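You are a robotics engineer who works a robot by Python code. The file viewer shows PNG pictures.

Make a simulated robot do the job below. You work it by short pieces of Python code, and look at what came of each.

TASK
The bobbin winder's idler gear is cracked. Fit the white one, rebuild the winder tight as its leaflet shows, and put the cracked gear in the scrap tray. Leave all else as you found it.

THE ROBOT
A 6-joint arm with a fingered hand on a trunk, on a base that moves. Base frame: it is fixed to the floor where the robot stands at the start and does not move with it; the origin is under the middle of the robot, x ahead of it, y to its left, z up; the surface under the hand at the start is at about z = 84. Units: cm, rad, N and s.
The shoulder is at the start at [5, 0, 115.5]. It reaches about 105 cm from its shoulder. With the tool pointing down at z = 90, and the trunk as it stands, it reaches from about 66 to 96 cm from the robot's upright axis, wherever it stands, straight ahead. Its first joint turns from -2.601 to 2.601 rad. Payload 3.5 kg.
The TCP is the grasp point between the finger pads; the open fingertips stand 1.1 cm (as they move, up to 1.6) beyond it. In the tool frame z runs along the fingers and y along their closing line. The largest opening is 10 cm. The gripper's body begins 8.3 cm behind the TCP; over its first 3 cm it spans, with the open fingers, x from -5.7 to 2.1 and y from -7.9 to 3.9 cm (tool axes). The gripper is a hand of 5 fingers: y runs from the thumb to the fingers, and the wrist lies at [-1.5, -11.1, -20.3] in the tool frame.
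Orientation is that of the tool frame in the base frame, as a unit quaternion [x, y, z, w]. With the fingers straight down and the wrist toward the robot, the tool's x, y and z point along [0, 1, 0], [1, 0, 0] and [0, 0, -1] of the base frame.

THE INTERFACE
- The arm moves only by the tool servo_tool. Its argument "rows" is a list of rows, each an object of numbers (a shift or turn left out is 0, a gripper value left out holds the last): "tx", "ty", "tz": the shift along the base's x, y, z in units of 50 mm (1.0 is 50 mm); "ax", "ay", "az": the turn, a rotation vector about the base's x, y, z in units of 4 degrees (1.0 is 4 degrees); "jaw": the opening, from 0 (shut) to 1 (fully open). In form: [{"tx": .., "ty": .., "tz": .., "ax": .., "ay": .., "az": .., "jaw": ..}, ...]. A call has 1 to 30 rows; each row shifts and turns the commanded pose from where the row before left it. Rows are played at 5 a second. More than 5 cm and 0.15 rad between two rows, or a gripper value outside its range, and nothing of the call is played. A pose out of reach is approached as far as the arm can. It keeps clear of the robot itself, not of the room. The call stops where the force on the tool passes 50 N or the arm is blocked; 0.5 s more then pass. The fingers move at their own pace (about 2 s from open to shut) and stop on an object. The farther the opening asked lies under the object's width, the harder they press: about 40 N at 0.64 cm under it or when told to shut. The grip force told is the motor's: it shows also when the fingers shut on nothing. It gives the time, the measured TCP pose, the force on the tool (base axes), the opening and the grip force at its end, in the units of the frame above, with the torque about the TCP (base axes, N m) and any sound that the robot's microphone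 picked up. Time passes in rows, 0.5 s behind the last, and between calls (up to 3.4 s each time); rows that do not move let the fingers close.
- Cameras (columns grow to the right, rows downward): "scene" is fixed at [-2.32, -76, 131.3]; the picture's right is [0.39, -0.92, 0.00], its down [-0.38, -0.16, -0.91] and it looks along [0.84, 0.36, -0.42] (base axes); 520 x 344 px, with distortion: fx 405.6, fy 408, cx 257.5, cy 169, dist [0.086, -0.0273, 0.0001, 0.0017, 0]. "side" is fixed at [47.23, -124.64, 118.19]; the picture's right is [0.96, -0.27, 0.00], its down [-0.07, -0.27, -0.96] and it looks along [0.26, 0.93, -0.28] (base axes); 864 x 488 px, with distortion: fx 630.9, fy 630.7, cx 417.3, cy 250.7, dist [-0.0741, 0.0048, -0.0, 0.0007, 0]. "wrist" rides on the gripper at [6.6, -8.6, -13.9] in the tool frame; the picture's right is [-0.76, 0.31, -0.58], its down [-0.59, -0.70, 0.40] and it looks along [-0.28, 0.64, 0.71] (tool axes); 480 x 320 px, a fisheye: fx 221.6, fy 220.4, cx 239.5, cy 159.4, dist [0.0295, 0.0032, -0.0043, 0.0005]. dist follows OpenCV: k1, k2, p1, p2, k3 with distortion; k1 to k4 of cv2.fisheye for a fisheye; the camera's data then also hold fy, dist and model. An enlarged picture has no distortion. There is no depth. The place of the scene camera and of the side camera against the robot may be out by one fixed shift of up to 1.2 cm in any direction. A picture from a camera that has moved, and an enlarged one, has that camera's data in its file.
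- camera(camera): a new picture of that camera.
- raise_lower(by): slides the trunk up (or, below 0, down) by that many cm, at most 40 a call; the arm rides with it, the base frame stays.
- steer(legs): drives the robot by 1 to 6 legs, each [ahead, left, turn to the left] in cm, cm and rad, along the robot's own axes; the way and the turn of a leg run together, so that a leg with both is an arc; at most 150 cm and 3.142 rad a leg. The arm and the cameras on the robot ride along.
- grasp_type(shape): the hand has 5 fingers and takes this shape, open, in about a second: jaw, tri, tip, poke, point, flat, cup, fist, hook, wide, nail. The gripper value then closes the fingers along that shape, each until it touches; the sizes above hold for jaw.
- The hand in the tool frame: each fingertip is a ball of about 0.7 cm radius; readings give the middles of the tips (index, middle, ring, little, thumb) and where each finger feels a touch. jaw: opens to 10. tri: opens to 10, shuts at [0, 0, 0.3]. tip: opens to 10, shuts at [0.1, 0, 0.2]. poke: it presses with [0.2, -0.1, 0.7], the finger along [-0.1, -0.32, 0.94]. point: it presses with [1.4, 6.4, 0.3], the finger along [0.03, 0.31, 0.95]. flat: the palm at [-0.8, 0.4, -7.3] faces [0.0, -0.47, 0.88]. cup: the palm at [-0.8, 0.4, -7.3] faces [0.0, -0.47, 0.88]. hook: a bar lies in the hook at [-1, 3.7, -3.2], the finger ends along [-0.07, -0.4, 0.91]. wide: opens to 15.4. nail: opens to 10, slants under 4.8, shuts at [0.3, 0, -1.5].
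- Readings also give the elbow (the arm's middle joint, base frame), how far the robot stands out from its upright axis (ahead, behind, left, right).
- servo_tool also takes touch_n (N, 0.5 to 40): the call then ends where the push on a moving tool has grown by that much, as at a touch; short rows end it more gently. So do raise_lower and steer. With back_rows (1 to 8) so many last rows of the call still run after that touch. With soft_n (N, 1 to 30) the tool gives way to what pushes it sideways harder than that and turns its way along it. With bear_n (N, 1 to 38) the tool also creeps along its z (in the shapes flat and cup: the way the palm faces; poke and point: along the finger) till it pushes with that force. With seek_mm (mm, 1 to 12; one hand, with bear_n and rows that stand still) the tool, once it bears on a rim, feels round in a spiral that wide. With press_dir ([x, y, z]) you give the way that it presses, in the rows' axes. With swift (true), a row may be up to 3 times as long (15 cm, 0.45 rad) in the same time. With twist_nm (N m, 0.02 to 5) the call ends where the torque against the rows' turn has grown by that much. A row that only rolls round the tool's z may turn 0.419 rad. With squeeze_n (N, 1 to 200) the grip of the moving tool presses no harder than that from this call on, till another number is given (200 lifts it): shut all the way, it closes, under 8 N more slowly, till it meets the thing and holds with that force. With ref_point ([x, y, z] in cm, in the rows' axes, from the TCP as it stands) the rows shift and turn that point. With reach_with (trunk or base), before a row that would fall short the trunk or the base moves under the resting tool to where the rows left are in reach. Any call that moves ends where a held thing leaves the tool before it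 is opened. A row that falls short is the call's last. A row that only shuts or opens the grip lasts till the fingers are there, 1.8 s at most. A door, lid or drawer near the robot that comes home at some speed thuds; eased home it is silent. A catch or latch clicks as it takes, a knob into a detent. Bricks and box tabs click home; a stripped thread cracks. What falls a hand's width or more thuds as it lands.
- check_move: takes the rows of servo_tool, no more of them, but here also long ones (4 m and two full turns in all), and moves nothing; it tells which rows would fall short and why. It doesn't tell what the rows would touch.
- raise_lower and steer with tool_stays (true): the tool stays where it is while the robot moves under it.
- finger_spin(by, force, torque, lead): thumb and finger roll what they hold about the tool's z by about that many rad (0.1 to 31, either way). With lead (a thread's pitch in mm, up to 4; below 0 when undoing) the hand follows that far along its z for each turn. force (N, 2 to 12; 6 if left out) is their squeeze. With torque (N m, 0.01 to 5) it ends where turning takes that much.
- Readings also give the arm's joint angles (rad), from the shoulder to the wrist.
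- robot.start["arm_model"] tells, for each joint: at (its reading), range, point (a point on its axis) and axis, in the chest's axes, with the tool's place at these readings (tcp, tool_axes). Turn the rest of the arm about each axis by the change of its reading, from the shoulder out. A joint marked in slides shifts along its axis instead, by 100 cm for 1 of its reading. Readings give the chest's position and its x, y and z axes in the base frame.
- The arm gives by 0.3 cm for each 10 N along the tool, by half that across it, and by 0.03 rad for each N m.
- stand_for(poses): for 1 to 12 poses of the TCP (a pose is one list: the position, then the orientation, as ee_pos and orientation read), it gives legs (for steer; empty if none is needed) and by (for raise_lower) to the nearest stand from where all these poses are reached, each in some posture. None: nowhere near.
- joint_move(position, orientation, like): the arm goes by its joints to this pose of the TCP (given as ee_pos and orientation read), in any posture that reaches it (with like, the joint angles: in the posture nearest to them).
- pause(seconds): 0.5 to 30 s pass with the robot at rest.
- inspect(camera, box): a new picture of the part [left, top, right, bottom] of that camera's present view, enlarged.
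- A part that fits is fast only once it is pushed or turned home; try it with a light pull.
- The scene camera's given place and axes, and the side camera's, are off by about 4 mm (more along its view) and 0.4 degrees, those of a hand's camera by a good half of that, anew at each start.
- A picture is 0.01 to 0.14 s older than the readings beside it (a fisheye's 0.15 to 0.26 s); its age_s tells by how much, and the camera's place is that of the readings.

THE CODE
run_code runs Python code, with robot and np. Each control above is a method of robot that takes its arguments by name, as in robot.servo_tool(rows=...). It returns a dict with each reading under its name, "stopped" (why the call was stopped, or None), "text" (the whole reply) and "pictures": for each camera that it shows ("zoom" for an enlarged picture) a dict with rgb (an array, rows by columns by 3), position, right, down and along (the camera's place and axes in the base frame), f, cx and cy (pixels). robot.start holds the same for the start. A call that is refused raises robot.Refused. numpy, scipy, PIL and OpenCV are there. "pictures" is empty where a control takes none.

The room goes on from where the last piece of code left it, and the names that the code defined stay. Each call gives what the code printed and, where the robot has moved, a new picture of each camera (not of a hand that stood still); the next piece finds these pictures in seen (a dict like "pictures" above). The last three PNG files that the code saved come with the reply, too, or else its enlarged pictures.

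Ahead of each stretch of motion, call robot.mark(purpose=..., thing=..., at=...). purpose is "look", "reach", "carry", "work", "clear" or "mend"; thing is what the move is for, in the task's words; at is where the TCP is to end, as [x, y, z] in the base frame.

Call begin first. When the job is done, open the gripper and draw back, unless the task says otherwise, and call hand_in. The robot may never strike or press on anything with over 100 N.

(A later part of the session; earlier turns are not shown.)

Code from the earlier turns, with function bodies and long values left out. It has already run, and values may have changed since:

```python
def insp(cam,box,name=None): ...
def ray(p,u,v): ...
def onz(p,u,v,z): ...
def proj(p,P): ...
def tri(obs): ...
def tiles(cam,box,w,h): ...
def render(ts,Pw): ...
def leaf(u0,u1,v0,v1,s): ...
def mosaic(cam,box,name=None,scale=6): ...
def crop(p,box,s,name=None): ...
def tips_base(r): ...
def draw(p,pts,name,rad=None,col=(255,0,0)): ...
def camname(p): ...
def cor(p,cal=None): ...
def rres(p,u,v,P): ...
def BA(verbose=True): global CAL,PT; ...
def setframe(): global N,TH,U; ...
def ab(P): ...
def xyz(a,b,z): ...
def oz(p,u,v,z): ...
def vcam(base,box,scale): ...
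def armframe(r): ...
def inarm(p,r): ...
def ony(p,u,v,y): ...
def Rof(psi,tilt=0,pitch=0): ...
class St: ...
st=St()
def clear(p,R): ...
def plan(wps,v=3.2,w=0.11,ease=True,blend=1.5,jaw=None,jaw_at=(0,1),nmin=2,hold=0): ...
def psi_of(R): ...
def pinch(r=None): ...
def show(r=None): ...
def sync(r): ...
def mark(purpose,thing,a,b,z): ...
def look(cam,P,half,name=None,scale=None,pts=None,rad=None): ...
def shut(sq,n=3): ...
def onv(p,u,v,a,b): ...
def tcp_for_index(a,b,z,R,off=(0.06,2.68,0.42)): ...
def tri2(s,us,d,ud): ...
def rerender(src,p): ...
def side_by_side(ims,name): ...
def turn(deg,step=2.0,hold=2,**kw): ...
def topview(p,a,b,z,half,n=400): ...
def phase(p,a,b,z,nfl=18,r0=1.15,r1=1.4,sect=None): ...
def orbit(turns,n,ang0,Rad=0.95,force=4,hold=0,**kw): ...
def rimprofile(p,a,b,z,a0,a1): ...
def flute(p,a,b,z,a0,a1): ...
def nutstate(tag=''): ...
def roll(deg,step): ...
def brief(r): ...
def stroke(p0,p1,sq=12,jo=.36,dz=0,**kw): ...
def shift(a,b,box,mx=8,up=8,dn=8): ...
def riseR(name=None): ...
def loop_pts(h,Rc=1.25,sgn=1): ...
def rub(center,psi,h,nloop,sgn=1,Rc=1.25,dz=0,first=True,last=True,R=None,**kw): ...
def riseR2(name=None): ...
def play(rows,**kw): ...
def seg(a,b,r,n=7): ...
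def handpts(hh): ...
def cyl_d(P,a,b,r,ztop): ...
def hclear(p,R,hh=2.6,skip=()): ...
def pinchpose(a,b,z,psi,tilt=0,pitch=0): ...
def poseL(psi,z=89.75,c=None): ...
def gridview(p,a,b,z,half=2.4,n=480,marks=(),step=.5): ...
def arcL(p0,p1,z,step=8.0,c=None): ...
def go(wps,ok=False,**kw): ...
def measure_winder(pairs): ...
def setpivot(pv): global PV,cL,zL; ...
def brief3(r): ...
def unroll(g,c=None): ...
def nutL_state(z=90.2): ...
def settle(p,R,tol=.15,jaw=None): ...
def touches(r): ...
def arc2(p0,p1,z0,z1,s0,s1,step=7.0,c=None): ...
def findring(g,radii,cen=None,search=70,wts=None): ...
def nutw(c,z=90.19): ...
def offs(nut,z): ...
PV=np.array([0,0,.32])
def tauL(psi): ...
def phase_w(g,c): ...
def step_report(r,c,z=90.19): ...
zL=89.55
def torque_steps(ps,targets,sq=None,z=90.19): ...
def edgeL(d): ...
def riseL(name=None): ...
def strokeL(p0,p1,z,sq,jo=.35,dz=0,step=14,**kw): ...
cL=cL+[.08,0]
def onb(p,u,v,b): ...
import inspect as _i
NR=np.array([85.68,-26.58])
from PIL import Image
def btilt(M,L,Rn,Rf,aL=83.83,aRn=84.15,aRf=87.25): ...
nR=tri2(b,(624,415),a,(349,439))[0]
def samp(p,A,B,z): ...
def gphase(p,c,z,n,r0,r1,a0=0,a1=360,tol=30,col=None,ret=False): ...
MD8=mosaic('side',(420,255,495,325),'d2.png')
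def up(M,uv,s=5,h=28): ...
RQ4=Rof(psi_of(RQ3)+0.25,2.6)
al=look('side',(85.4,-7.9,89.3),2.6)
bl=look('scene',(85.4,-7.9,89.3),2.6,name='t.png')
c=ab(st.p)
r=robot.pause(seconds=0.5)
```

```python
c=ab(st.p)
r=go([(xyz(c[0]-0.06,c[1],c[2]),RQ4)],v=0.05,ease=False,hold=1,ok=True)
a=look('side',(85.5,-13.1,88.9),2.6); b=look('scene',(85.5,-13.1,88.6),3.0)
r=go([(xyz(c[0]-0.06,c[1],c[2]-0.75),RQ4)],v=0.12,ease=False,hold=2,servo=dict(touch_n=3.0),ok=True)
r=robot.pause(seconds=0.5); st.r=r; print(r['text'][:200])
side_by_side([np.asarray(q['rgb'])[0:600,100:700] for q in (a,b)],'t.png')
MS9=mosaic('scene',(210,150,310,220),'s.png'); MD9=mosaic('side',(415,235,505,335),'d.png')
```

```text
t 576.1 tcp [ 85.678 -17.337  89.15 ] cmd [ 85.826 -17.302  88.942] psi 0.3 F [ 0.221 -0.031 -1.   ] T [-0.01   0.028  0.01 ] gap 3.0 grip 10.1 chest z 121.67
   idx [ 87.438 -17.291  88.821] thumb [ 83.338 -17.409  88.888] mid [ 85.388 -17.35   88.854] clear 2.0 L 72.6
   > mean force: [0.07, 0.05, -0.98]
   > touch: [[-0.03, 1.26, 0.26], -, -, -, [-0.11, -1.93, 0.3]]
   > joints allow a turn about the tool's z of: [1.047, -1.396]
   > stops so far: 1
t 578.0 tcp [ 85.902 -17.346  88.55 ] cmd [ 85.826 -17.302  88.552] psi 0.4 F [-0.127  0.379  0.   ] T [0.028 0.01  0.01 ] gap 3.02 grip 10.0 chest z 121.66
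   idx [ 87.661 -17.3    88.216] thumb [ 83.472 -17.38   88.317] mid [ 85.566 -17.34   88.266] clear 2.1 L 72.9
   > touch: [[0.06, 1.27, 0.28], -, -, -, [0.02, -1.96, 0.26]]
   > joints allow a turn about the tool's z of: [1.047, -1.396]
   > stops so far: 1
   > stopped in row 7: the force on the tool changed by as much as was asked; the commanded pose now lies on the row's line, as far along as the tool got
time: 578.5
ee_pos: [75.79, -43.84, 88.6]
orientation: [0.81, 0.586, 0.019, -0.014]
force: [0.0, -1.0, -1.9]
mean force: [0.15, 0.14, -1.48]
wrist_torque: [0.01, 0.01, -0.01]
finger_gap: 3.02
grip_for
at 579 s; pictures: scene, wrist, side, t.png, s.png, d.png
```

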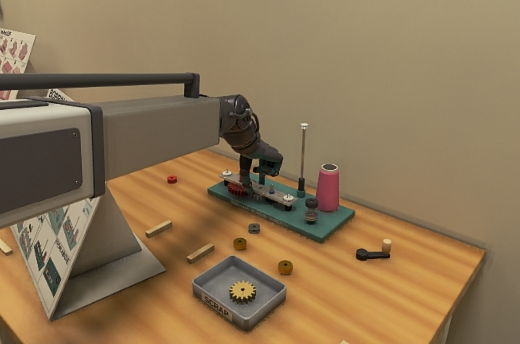

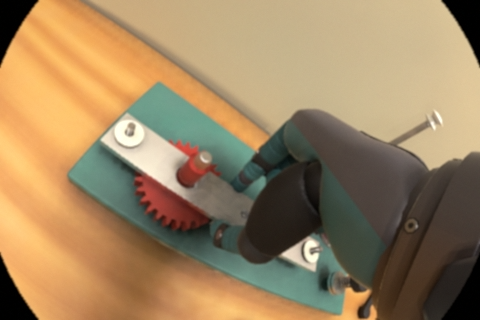

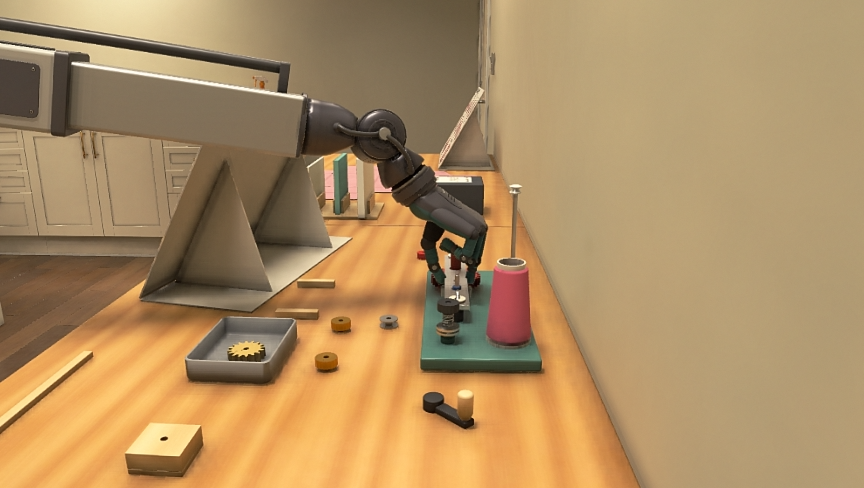

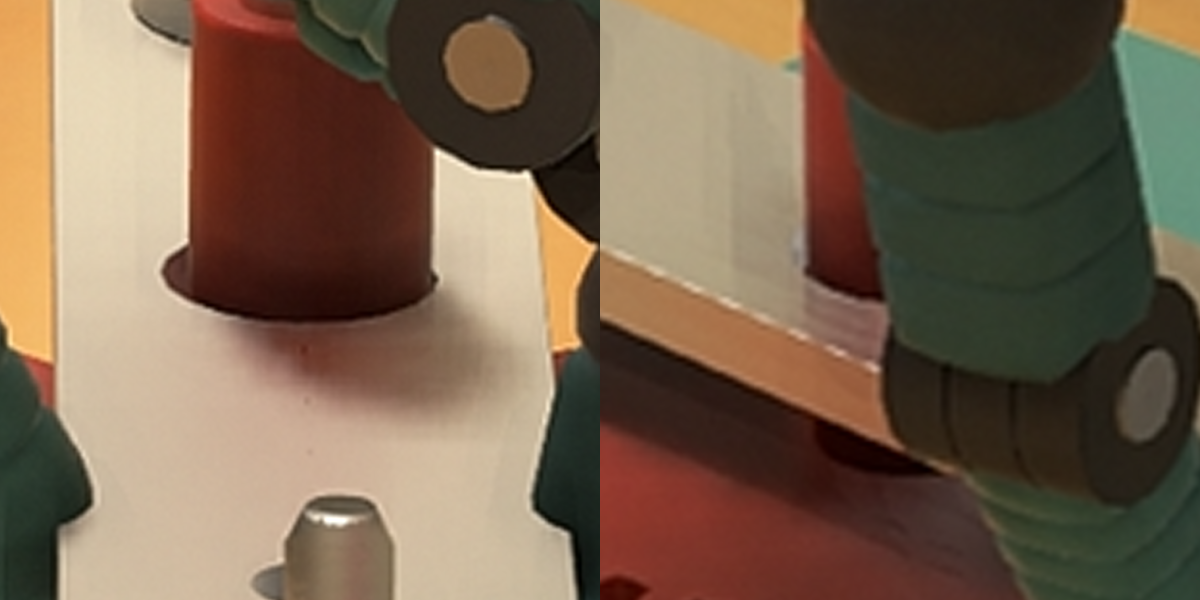

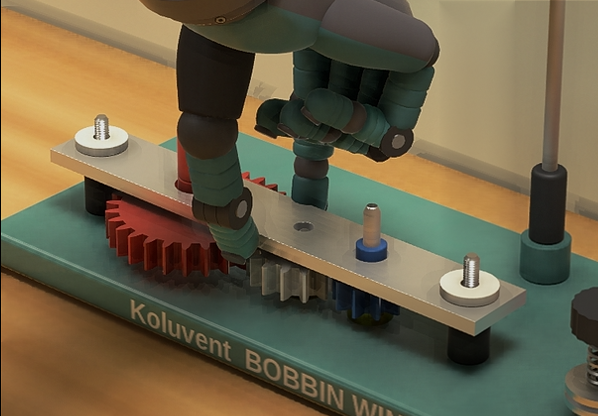

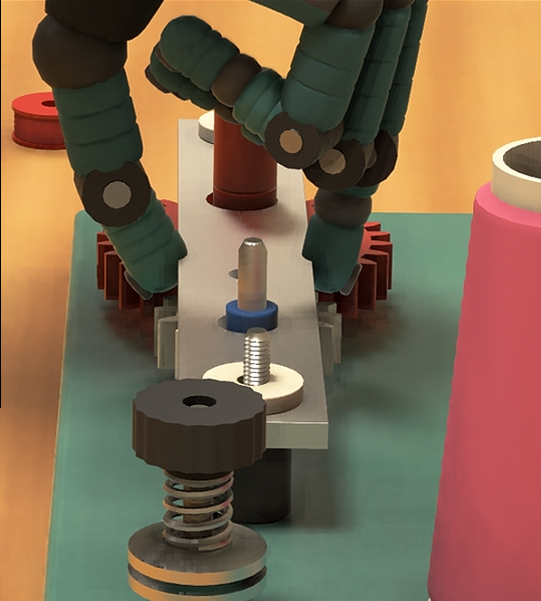

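```python
c=ab(st.p)
mark('clear','bridge',c[0],c[1],92)
play([dict(jaw=0.3),dict(jaw=0.36),dict(jaw=0.42)],quiet=True)
mark('reach','brass thumb nut',70.6,-37.4,85.35)
r=go([(xyz(c[0],c[1],91.0),RQ4),(xyz(83.5,-18.6,93.3),Rof(6,1.5)),(xyz(76,-29,93.0),Rof(30,0))],v=2.2,blend=1.0)
MS9=mosaic('scene',(210,150,310,220),'s.png'); MD9=mosaic('side',(415,235,505,335),'d.png')
import dis,io,contextlib
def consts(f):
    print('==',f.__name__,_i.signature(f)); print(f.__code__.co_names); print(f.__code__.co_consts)
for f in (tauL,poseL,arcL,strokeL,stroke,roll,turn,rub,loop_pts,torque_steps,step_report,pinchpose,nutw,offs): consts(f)
```

```text
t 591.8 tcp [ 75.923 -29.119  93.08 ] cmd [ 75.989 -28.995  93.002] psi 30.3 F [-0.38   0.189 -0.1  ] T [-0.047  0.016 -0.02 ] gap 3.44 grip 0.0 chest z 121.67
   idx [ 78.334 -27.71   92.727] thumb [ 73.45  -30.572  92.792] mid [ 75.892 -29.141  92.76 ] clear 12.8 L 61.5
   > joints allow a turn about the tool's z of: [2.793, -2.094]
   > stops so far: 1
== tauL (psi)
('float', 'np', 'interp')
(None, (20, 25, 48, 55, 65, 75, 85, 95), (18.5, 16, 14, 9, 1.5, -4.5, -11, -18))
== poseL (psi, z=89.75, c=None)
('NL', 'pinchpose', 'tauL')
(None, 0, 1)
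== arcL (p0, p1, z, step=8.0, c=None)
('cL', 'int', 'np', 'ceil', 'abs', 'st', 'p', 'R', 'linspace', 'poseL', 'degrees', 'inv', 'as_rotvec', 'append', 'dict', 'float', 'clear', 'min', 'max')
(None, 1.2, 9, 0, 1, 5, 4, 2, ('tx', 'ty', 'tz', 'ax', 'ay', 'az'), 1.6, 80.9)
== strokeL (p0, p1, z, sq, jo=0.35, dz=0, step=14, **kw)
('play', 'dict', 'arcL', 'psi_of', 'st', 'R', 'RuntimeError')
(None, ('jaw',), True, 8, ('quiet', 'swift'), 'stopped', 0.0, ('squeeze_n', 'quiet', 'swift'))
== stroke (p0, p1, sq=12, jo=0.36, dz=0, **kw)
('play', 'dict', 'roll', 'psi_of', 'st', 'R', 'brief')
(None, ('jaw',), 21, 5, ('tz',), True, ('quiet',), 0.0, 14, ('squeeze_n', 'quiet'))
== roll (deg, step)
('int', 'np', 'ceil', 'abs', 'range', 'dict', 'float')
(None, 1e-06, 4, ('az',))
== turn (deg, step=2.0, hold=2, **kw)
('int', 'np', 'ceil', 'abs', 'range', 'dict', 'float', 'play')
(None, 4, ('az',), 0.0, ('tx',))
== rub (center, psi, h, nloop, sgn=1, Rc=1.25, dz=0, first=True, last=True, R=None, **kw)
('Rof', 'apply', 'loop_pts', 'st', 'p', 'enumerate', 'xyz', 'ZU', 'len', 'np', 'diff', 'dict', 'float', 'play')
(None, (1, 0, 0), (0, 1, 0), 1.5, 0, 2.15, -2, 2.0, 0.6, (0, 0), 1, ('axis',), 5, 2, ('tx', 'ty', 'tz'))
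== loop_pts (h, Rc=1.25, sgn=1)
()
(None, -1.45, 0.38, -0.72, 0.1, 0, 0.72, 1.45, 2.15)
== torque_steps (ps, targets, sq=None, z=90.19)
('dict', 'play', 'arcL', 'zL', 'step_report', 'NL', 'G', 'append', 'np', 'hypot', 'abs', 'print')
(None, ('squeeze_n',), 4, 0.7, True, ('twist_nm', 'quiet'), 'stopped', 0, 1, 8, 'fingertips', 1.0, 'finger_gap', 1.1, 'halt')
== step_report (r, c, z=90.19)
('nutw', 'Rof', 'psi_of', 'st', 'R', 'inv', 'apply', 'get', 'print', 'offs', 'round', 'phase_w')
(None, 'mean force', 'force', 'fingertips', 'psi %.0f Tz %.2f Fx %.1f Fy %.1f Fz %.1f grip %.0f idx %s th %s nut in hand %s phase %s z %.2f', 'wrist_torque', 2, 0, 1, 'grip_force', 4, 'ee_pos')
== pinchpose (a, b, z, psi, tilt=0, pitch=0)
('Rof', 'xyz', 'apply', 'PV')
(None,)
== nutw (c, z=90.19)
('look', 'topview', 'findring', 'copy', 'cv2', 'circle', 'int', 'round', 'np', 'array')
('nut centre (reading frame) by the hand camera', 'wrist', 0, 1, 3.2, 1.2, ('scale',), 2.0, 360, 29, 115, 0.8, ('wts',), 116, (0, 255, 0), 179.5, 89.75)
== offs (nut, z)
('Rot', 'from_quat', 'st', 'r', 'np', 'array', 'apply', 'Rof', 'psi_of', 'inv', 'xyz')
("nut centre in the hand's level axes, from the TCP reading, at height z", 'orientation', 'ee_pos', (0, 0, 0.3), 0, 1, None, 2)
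at 593 s; pictures: scene, wrist, side, s.png, d.png
```

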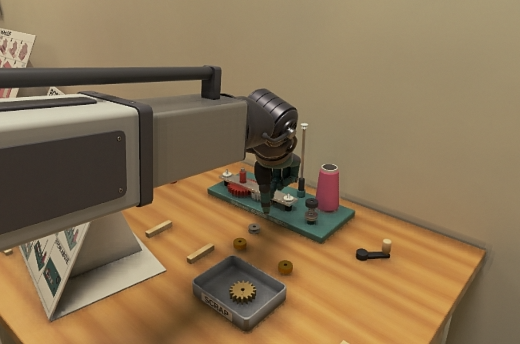

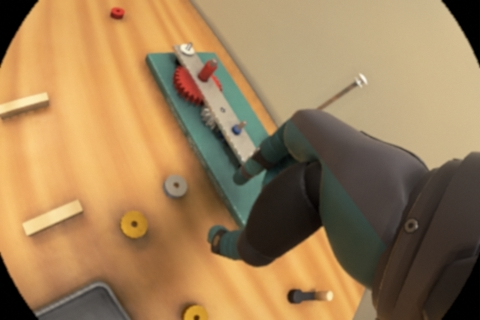

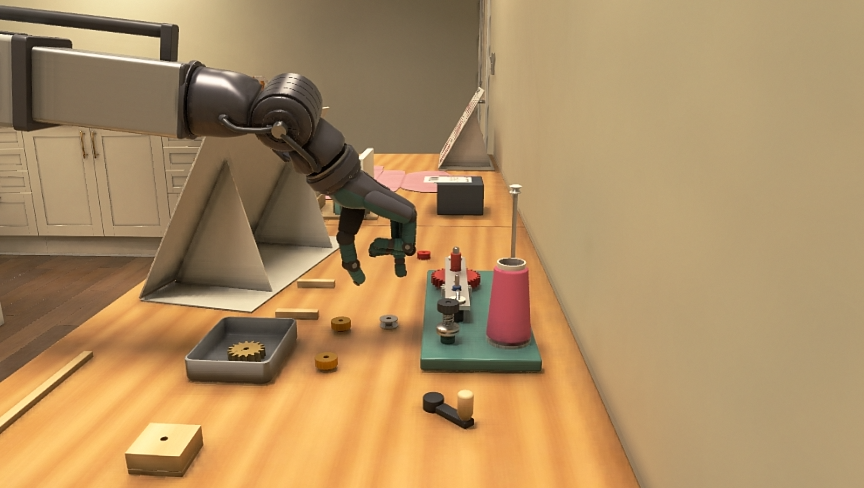

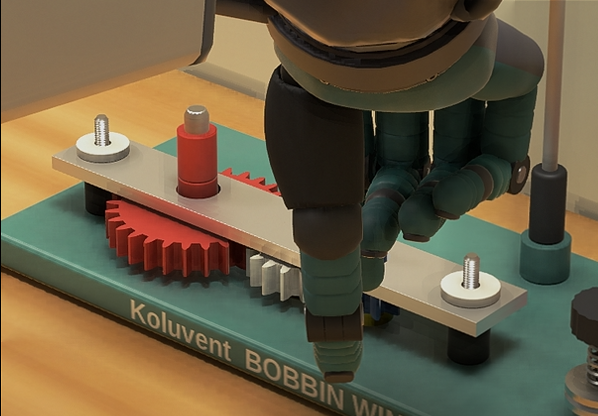

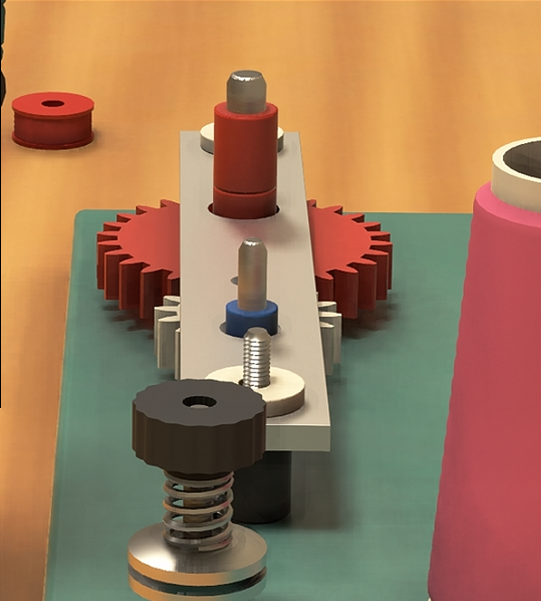

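```python
print(loop_pts(2.5,1.25,1)); print(loop_pts(2.5,1.25,-1))
def mini(f):
    out=[]
    for ins in dis.get_instructions(f):
        if ins.opname in('RESUME','PUSH_NULL','PRECALL','CACHE','POP_TOP'): continue
        n=ins.opname.replace('LOAD_','').replace('STORE_FAST','->').replace('FAST','').replace('GLOBAL','').replace('CONST','').replace('BINARY_OP','op').replace('ATTR','.').replace('METHOD','.')
        out.append((n+' '+ins.argrepr.replace('NULL + ','').replace(' + NULL','').replace('NULL|self + ','')).strip())
    print(' '.join(out))
mini(rub); print(); mini(stroke); print(); mini(strokeL); print(); mini(arcL)
print(st.r['fingertips'], PV, cL, zL)
a=look('side',(70.3,-32,85.4),7,name='d.png'); b=look('scene',(70.3,-32,85.4),8,name='s.png')
```

```text
[(-1.45, -1.63), (-0.72, -1.35), (0, -1.25), (0.72, -1.35), (1.45, -1.63), (2.15, -1.35), (2.15, 1.35), (1.45, 1.63), (0.72, 1.35), (0, 1.25), (-0.72, 1.35), (-1.45, 1.63), (-2.15, 1.35), (-2.15, -1.35)]
[(1.45, -1.63), (0.72, -1.35), (0, -1.25), (-0.72, -1.35), (-1.45, -1.63), (-2.15, -1.35), (-2.15, 1.35), (-1.45, 1.63), (-0.72, 1.35), (0, 1.25), (0.72, 1.35), (1.45, 1.63), (2.15, 1.35), (2.15, -1.35)]
Rof psi CALL ->_ Rp, Rp . apply|self BUILD_LIST (1, 0, 0) LIST_EXTEND CALL ->_ X, Rp . apply|self BUILD_LIST (0, 1, 0) LIST_EXTEND CALL -> Y loop_pts _ h, Rc sgn CALL -> L first TO_BOOL POP_JUMP_IF_FALSE to L1 sgn UNARY_NEGATIVE 1.5 op * 0 BUILD_TUPLE sgn UNARY_NEGATIVE 2.15 op * _ h, Rc op - UNARY_NEGATIVE BUILD_TUPLE BUILD_LIST JUMP_FORWARD to L2 BUILD_LIST _ L, nloop op * op + -> seq last TO_BOOL POP_JUMP_IF_FALSE to L3 seq None -2 BINARY_SLICE sgn UNARY_NEGATIVE 2.0 op * 0.6 BUILD_TUPLE (0, 0) BUILD_LIST op + -> seq st . p BUILD_LIST enumerate seq CALL GET_ITER _AND_CLEAR i _AND_CLEAR x _AND_CLEAR y SWAP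 BUILD_LIST SWAP GET_ITER FOR_ITER to L5 UNPACK_SEQUENCE -> i UNPACK_SEQUENCE -> x -> y xyz center CALL_FUNCTION_EX x X op * op + y Y op * op + ZU dz op * i 1 op + op * len seq CALL op / op + LIST_APPEND JUMP_BACKWARD to L4 END_FOR SWAP -> y -> x -> i op + -> P np . diff|self P 0 ('axis',) CALL_KW 5 op / GET_ITER _AND_CLEAR d SWAP BUILD_LIST SWAP GET_ITER FOR_ITER to L7 -> d dict float d 0 BINARY_SUBSCR CALL float d 1 BINARY_SUBSCR CALL float d 2 BINARY_SUBSCR CALL ('tx', 'ty', 'tz') CALL_KW LIST_APPEND JUMP_BACKWARD to L6 END_FOR -> rows -> d play rows BUILD_TUPLE BUILD_MAP kw DICT_MERGE CALL_FUNCTION_EX RETURN_VALUE SWAP SWAP -> y -> x -> i RERAISE SWAP SWAP -> d RERAISE

play dict jo ('jaw',) CALL_KW BUILD_LIST roll p0 psi_of st . R CALL op - 21 CALL op + dz TO_BOOL POP_JUMP_IF_FALSE to L1 dict dz 5 op / ('tz',) CALL_KW BUILD_LIST JUMP_FORWARD to L2 BUILD_LIST op + True ('quiet',) CALL_KW -> r play dict 0.0 ('jaw',) CALL_KW BUILD_LIST roll _ p1, p0 op - 14 CALL op + BUILD_TUPLE sq True ('squeeze_n', 'quiet') BUILD__KEY_MAP kw DICT_MERGE CALL_FUNCTION_EX -> r brief r CALL r RETURN_VALUE

play dict jo ('jaw',) CALL_KW BUILD_LIST arcL psi_of st . R CALL _ p0, z step CALL op + True step 8 COMPARE_OP > ('quiet', 'swift') CALL_KW -> r r 'stopped' BINARY_SUBSCR TO_BOOL POP_JUMP_IF_FALSE to L1 RuntimeError r 'stopped' BINARY_SUBSCR CALL RAISE_VARARGS play dict 0.0 ('jaw',) CALL_KW BUILD_LIST arcL _ p0, p1 _ z, dz op + step CALL op + BUILD_TUPLE sq True step 8 COMPARE_OP > ('squeeze_n', 'quiet', 'swift') BUILD__KEY_MAP kw DICT_MERGE CALL_FUNCTION_EX RETURN_VALUE

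c POP_JUMP_IF_NOT_NONE to L1 cL JUMP_FORWARD to L2 c -> c int np . ceil|self abs _ p1, p0 op - CALL step op / 1.2 op * CALL CALL -> n BUILD_LIST -> rows st . p st . R ->_-> R, p 9 0 BUILD_LIST -> worst np . linspace|self _ p0, p1 n 1 op + CALL 1 None BINARY_SLICE GET_ITER FOR_ITER to L4 -> ps poseL _ ps, z c CALL UNPACK_SEQUENCE ->_-> q, Q _ q, p op - 5 op / -> d np . degrees|self _ Q, R . inv|self CALL op * . as_rotvec|self CALL CALL 4 op / ->_ a, q Q ->_-> R, p rows . append|self dict float d 0 BINARY_SUBSCR CALL float d 1 BINARY_SUBSCR CALL float d 2 BINARY_SUBSCR CALL float a 0 BINARY_SUBSCR CALL float a 1 BINARY_SUBSCR CALL float a 2 BINARY_SUBSCR CALL ('tx', 'ty', 'tz', 'ax', 'ay', 'az') CALL_KW CALL clear _ q, Q CALL UNPACK_SEQUENCE -> cc -> L min worst 0 BINARY_SUBSCR cc CALL max worst 1 BINARY_SUBSCR L CALL BUILD_LIST -> worst JUMP_BACKWARD to L3 END_FOR worst 0 BINARY_SUBSCR 1.6 COMPARE_OP bool(>) POP_JUMP_IF_FALSE to L5 worst 1 BINARY_SUBSCR 80.9 COMPARE_OP bool(<) POP_JUMP_IF_TRUE to L6 ASSERTION_ERROR worst CALL RAISE_VARARGS rows RETURN_VALUE
[[0.0, 2.79, 0.37], [-0.88, -1.14, -3.12], [-2.34, -1.72, -4.1], [-3.24, -1.62, -4.97], [-0.01, -2.87, 0.27]] [0.   0.   0.32] [85.5  -7.85] 89.55
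at 595 s; pictures: d.png, s.png
```

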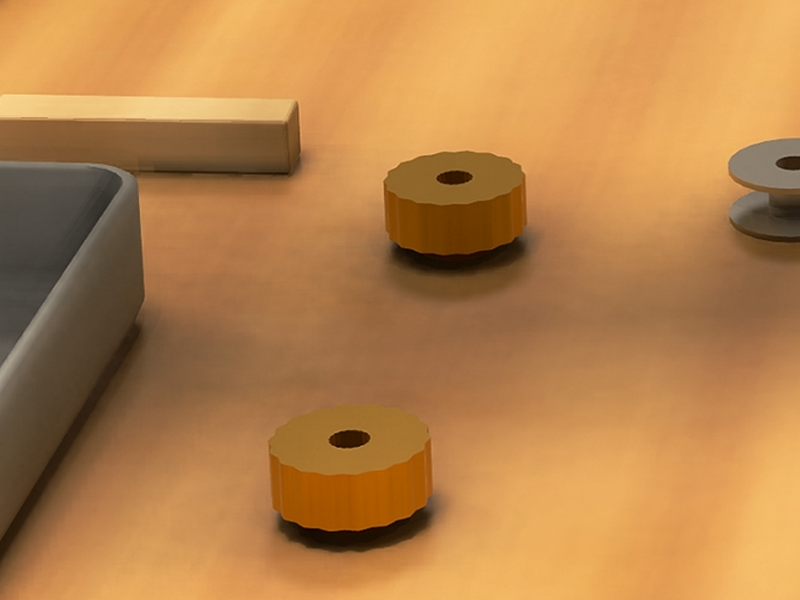

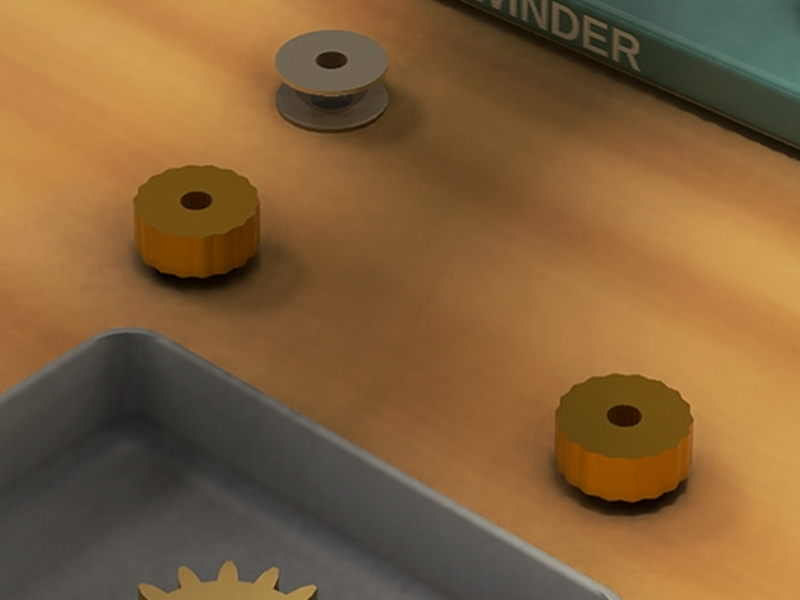

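```python
R45=Rof(45); y45=np.array([np.cos(np.radians(45)),np.sin(np.radians(45))])
g=nR[:2]+0.12*y45
mark('reach','brass thumb nut (right)',g[0],g[1],85.3)
wps=[(xyz(g[0]+1,g[1]+1.6,89.5),Rof(42)),(xyz(g[0],g[1],88.0),R45),(xyz(g[0],g[1],86.3),R45)]
go(wps,v=2.0,blend=1.0,dry=True)
r=go(wps,v=2.0,blend=1.0,hold=1)
a=look('side',(nR[0],nR[1],85.6),3.6,name='d.png'); b=look('scene',(nR[0],nR[1],85.6),3.6,name='s.png')
print(st.r['fingertips'])
nw=nutw(nR[:2],85.45); print(nw[0] if isinstance(nw,tuple) else nw)
```

```text
DRY rows 9 min clear 12.5 L 59.2..61.7
every row is in reach
t 597.7 tcp [ 70.67  -37.626  86.53 ] cmd [ 70.46  -37.5    86.302] psi 45.4 F [0.062 0.443 0.2  ] T [-0.003  0.041  0.03 ] gap 3.44 grip 0.1 chest z 121.63
   idx [ 72.63  -35.639  86.172] thumb [ 68.662 -39.675  86.247] mid [ 70.646 -37.657  86.21 ] clear 20.9 L 59.7
   > joints allow a turn about the tool's z of: [3.665, -2.269]
   > stops so far: 1
[[0.0, 2.79, 0.37], [-0.88, -1.14, -3.12], [-2.34, -1.72, -4.1], [-3.24, -1.62, -4.97], [-0.01, -2.87, 0.27]]
[ 70.272 -37.697]
at 599 s; pictures: scene, wrist, side, d.png, s.png
```

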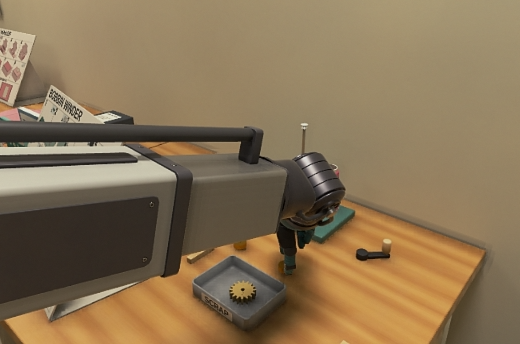

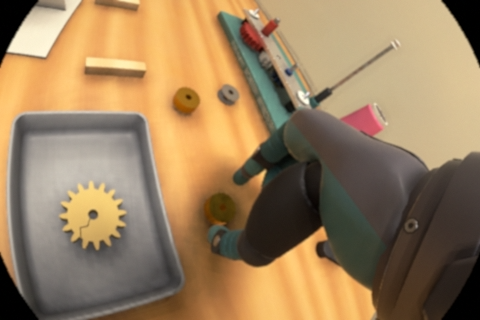

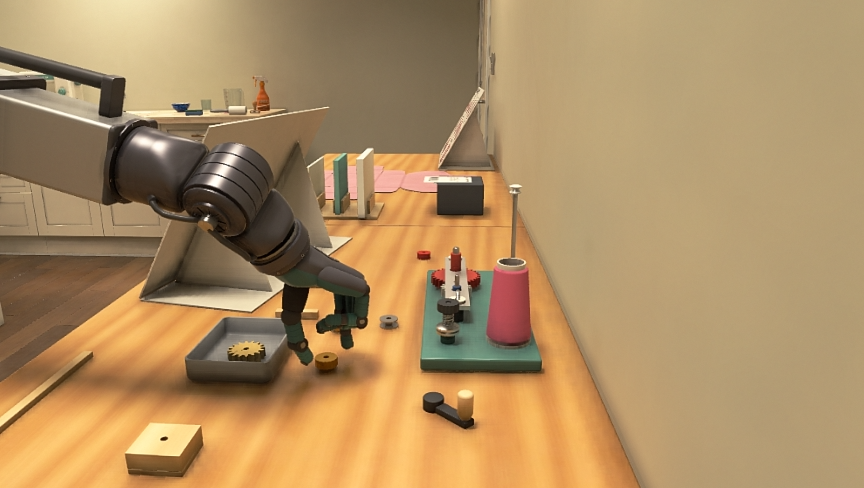

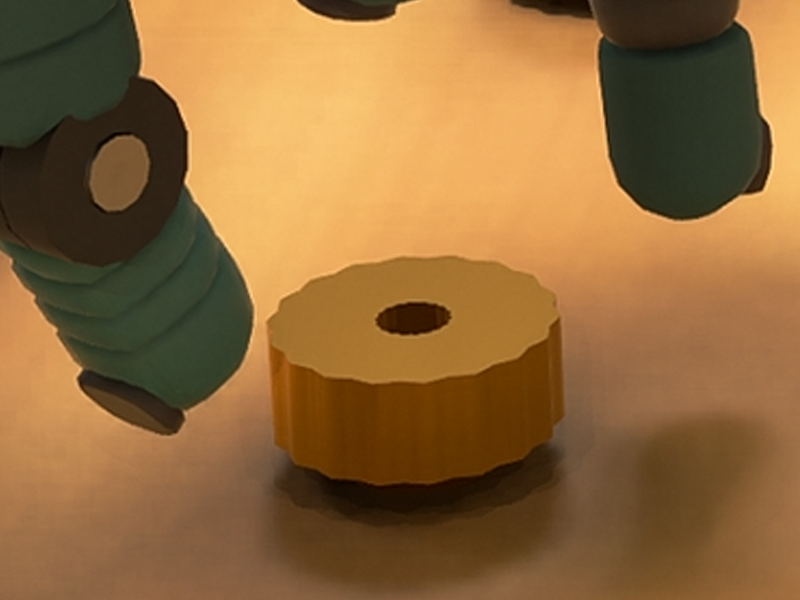

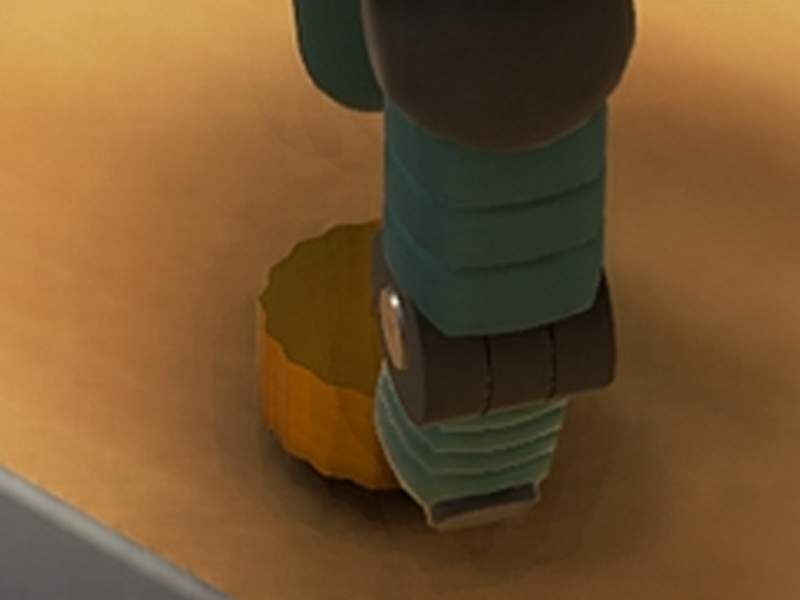

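```python
th=tri2(b,(466,412),a,(163,320)); ix=tri2(b,(368,40),a,(685,143)); print(th,ix)
m=(th[0]+ix[0])/2; print(m)
c=ab(st.p); g=nR[:2]+0.1*y45
d=np.array([g[0]-m[0],g[1]-m[1],85.02-m[2]]); print(d)
r=go([(xyz(*(c+d)),R45)],v=0.4,servo=dict(touch_n=2.5),hold=1,ok=True)
r=shut(9,2); print(st.r['fingertips'])
c=ab(st.p)
mark('carry','brass thumb nut (right)',85.85,-26.45,90.4)
r=go([(xyz(c[0],c[1],c[2]+1.5),R45)],v=0.6,hold=1)
a=look('side',(nR[0],nR[1],86.6),3.6,name='d.png'); b=look('scene',(nR[0],nR[1],86.6),3.6,name='s.png')
print(st.r['fingertips'])
```

```text
(array([ 68.607, -39.588,  86.374]), [0.02, 0.02]) (array([ 72.537, -35.454,  86.23 ]), [0.02, 0.02])
[ 70.572 -37.521  86.302]
[-0.11   0.017 -1.282]
t 601.9 tcp [ 70.54  -37.617  85.27 ] cmd [ 70.35  -37.484  85.002] psi 45.4 F [ 0.253 -0.126 -0.1  ] T [ 0.025  0.019 -0.02 ] gap 3.47 grip 0.0 chest z 121.63
   idx [ 72.499 -35.63   84.905] thumb [ 68.532 -39.667  84.995] mid [ 70.516 -37.648  84.95 ] clear 20.9 L 60.0
   > joints allow a turn about the tool's z of: [3.665, -2.269]
   > stops so far: 1
t 603.5 tcp [ 70.546 -37.604  85.28 ] cmd [ 70.35  -37.484  85.002] psi 45.4 F [0.125 0.57  1.3  ] T [-0.013  0.006  0.01 ] gap 1.69 grip 9.0 chest z 121.63
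   idx [ 71.409 -36.558  84.962] thumb [ 69.143 -39.155  84.906] mid [ 70.276 -37.856  84.934] clear 20.9 L 60.0
   > mean force: [-0.23, 0.04, 0.59]
   > touch: [[0.14, 0.84, 0.33], -, -, -, [0.08, -1.63, 0.4]]
   > joints allow a turn about the tool's z of: [3.665, -2.269]
   > stops so far: 1
[[0.12, 1.35, 0.32], [-0.9, -1.38, -3.68], [-2.3, -1.77, -4.44], [-3.22, -1.74, -5.24], [-0.09, -2.09, 0.37]]
t 604.9 tcp [ 70.35  -37.586  86.84 ] cmd [ 70.35  -37.484  86.502] psi 45.4 F [-0.604  1.169 -0.9  ] T [0.003 0.022 0.   ] gap 2.4 grip 9.3 chest z 121.63
   idx [ 71.213 -36.54   86.522] thumb [ 68.875 -39.052  86.536] mid [ 70.044 -37.796  86.529] clear 20.9 L 59.4
   > touch: [[0.04, 0.83, 0.28], -, -, -, [-0.03, -1.46, 0.3]]
   > joints allow a turn about the tool's z of: [3.665, -2.269]
   > stops so far: 1
[[0.12, 1.35, 0.32], [-0.77, -1.56, -4.91], [-2.24, -2.01, -5.55], [-3.25, -1.72, -6.26], [0.02, -2.08, 0.3]]
at 605 s; pictures: scene, wrist, side, d.png, s.png
```

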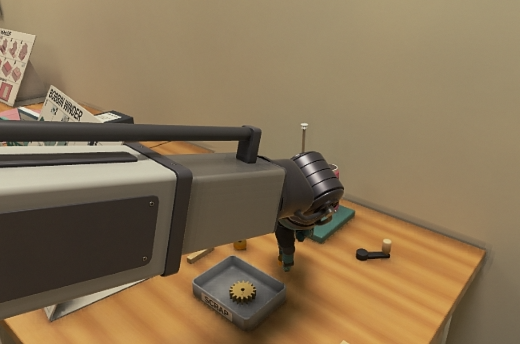

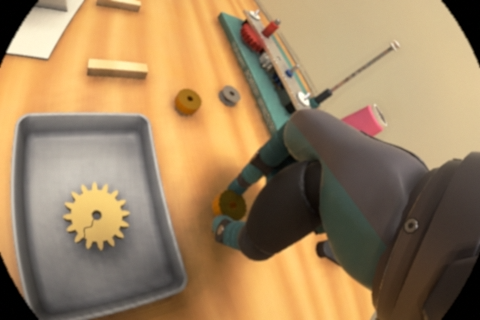

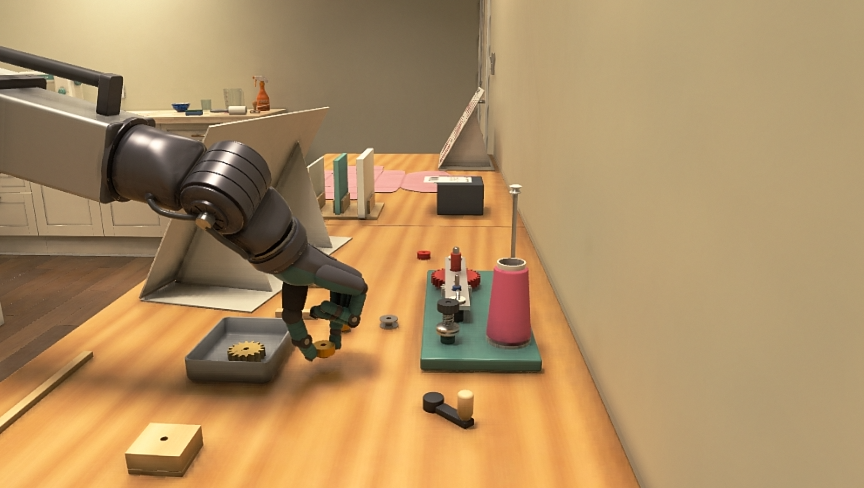

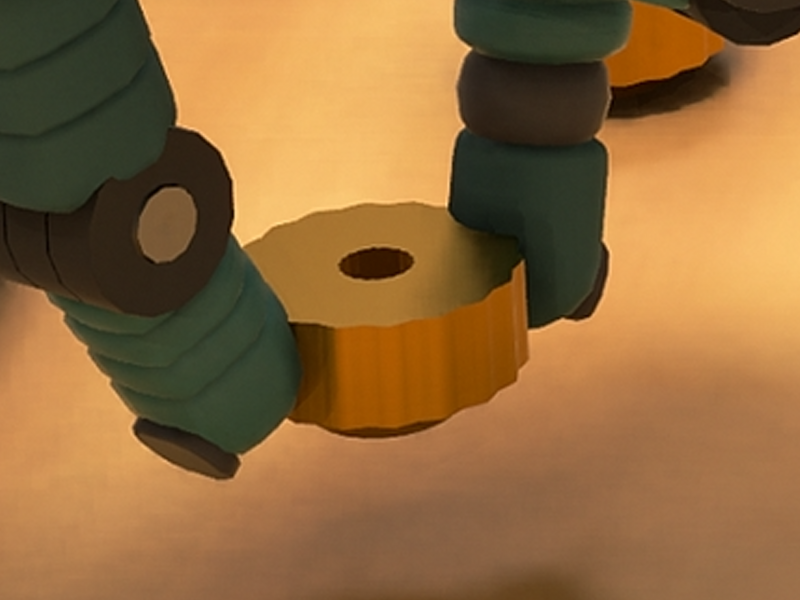

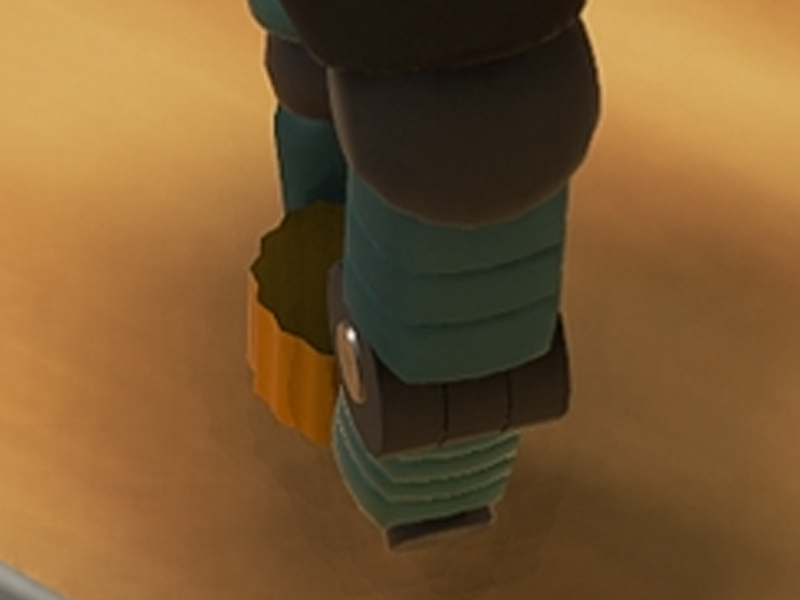

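```python
c=ab(st.p); g=NR+0.3*y45
print(hclear(xyz(g[0],g[1],91.3),R45,skip=('studR',)),hclear(xyz(g[0],g[1],90.0),R45,skip=('studR',)),hclear(xyz(g[0],g[1],93),R45,skip=('studR',)))
wps=[(xyz(c[0]+1.0,c[1]+0.7,89.5),R45),(xyz(78,-30.5,92.6),R45),(xyz(g[0]-1.5,g[1]-0.3,92.8),R45),(xyz(g[0],g[1],92.3),R45),(xyz(g[0],g[1],91.35),R45)]
go(wps,v=2.4,blend=1.0,dry=True)
r=go(wps,v=2.4,blend=1.0,hold=2)
a=look('side',(NR[0],NR[1],90.6),2.6,name='d.png'); b=look('scene',(NR[0],NR[1],90.6),2.8,name='s.png')
print(st.r['fingertips'])
```

```text
(1.4, 'cone') (1.4, 'cone') (1.8, 'cone')
DRY rows 13 min clear 12.9 L 59.4..73.8
every row is in reach
t 608.1 tcp [ 86.017 -26.381  91.49 ] cmd [ 85.865 -26.362  91.352] psi 45.4 F [ 0.284  0.096 -0.5  ] T [-0.013  0.006  0.   ] gap 2.41 grip 8.6 chest z 121.63
   idx [ 86.879 -25.335  91.172] thumb [ 84.542 -27.847  91.186] mid [ 85.711 -26.591  91.179] clear 13.0 L 73.9
   > mean force: [-0.13, 0.09, -0.56]
   > touch: [[0.1, 0.9, 0.33], -, -, -, [0.04, -1.52, 0.35]]
   > joints allow a turn about the tool's z of: [2.094, -0.698]
   > stops so far: 1
[[0.12, 1.35, 0.32], [-0.77, -1.56, -4.91], [-2.24, -2.01, -5.55], [-3.25, -1.72, -6.26], [0.02, -2.08, 0.3]]
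at 608 s; pictures: scene, wrist, side, d.png, s.png
```

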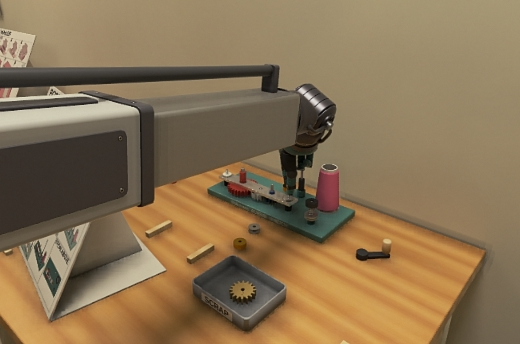

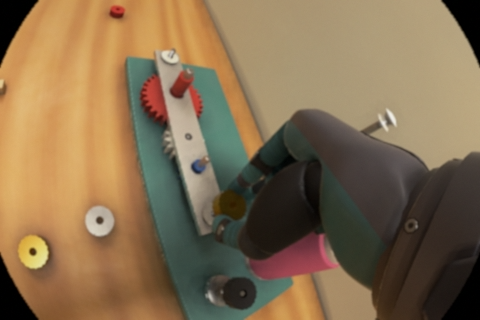

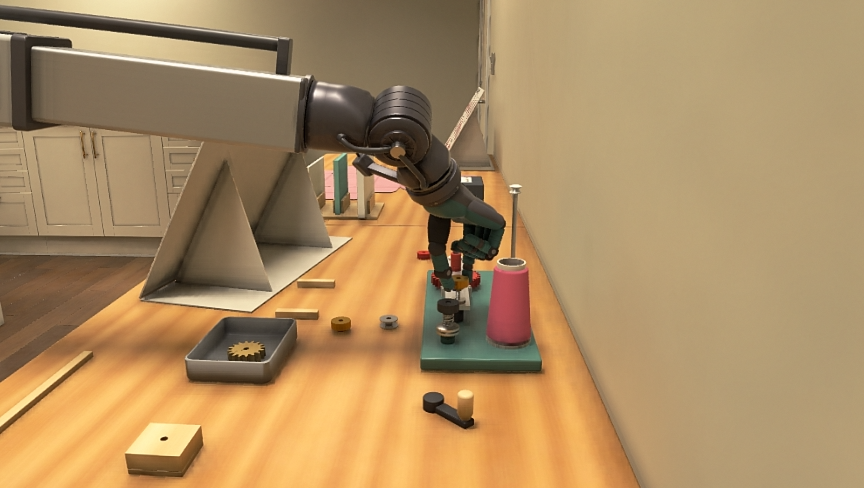

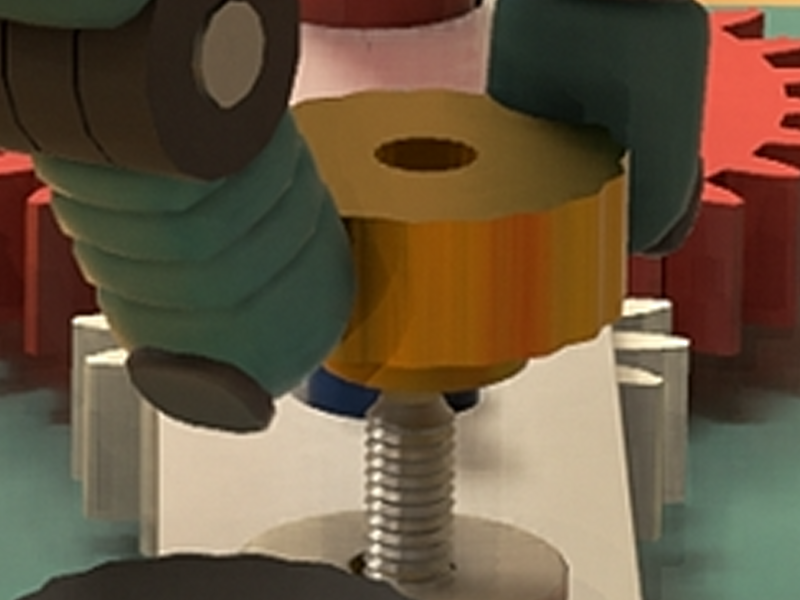

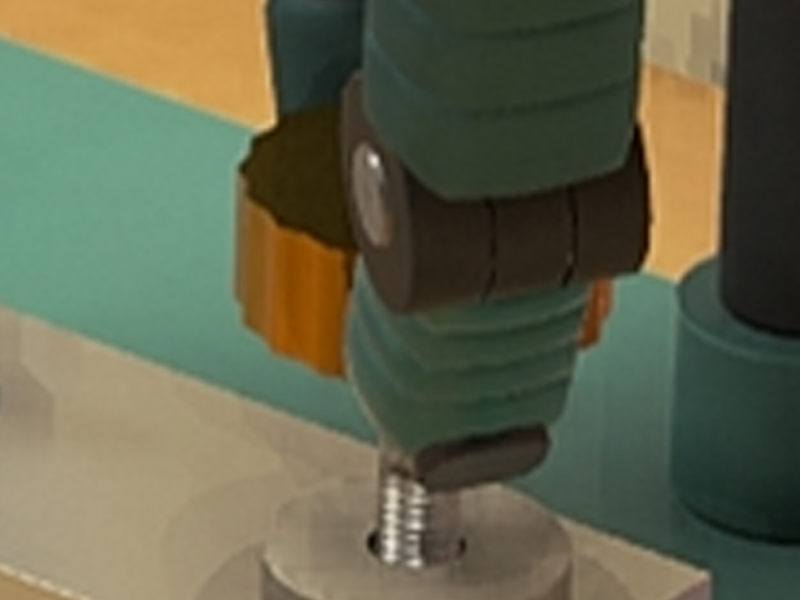

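```python
print(onb(a,425.5,155,-26.53))
c=ab(st.p)
r=go([(xyz(c[0]-0.08,c[1]-0.05,c[2]-0.15),R45),(xyz(c[0]-0.08,c[1]-0.05,c[2]-1.45),R45)],v=0.17,blend=0.05,ease=False,servo=dict(touch_n=2.5),ok=True)
r=robot.pause(seconds=0.5); st.r=r; print(r['text'][:200])
a=look('side',(NR[0],NR[1],90.0),2.6,name='d.png'); b=look('scene',(NR[0],NR[1],90.0),2.8,name='s.png')
```

```text
[ 85.733 -26.53   91.697]
t 610.5 tcp [ 85.957 -26.39   90.4  ] cmd [ 85.77  -26.393  90.402] psi 45.4 F [-0.316 -0.001 -3.6  ] T [-0.016  0.016 -0.01 ] gap 2.37 grip 9.1 chest z 121.62
   idx [ 86.819 -25.344  90.082] thumb [ 84.503 -27.849  90.017] mid [ 85.661 -26.597  90.049] clear 13.0 L 74.0
   > touch: [[0.09, 0.75, 0.32], -, -, -, [-0.02, -1.57, 0.29]]
   > joints allow a turn about the tool's z of: [2.094, -0.698]
   > stops so far: 1
   > stopped in row 9: the force on the tool changed by as much as was asked; the commanded pose now lies on the row's line, as far along as the tool got
time: 611.0
ee_pos: [73.05, -52.41, 90.62]
orientation: [0.524, 0.852, 0.001, 0.0]
force: [-0.7, -0.5, -0.8]
mean force: [-1.25, -1.12, -2.96]
wrist_torque: [0.0, 0.02, 0.02]
finger_gap: 2.36
grip_for
at 611 s; pictures: scene, wrist, side, d.png, s.png
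```

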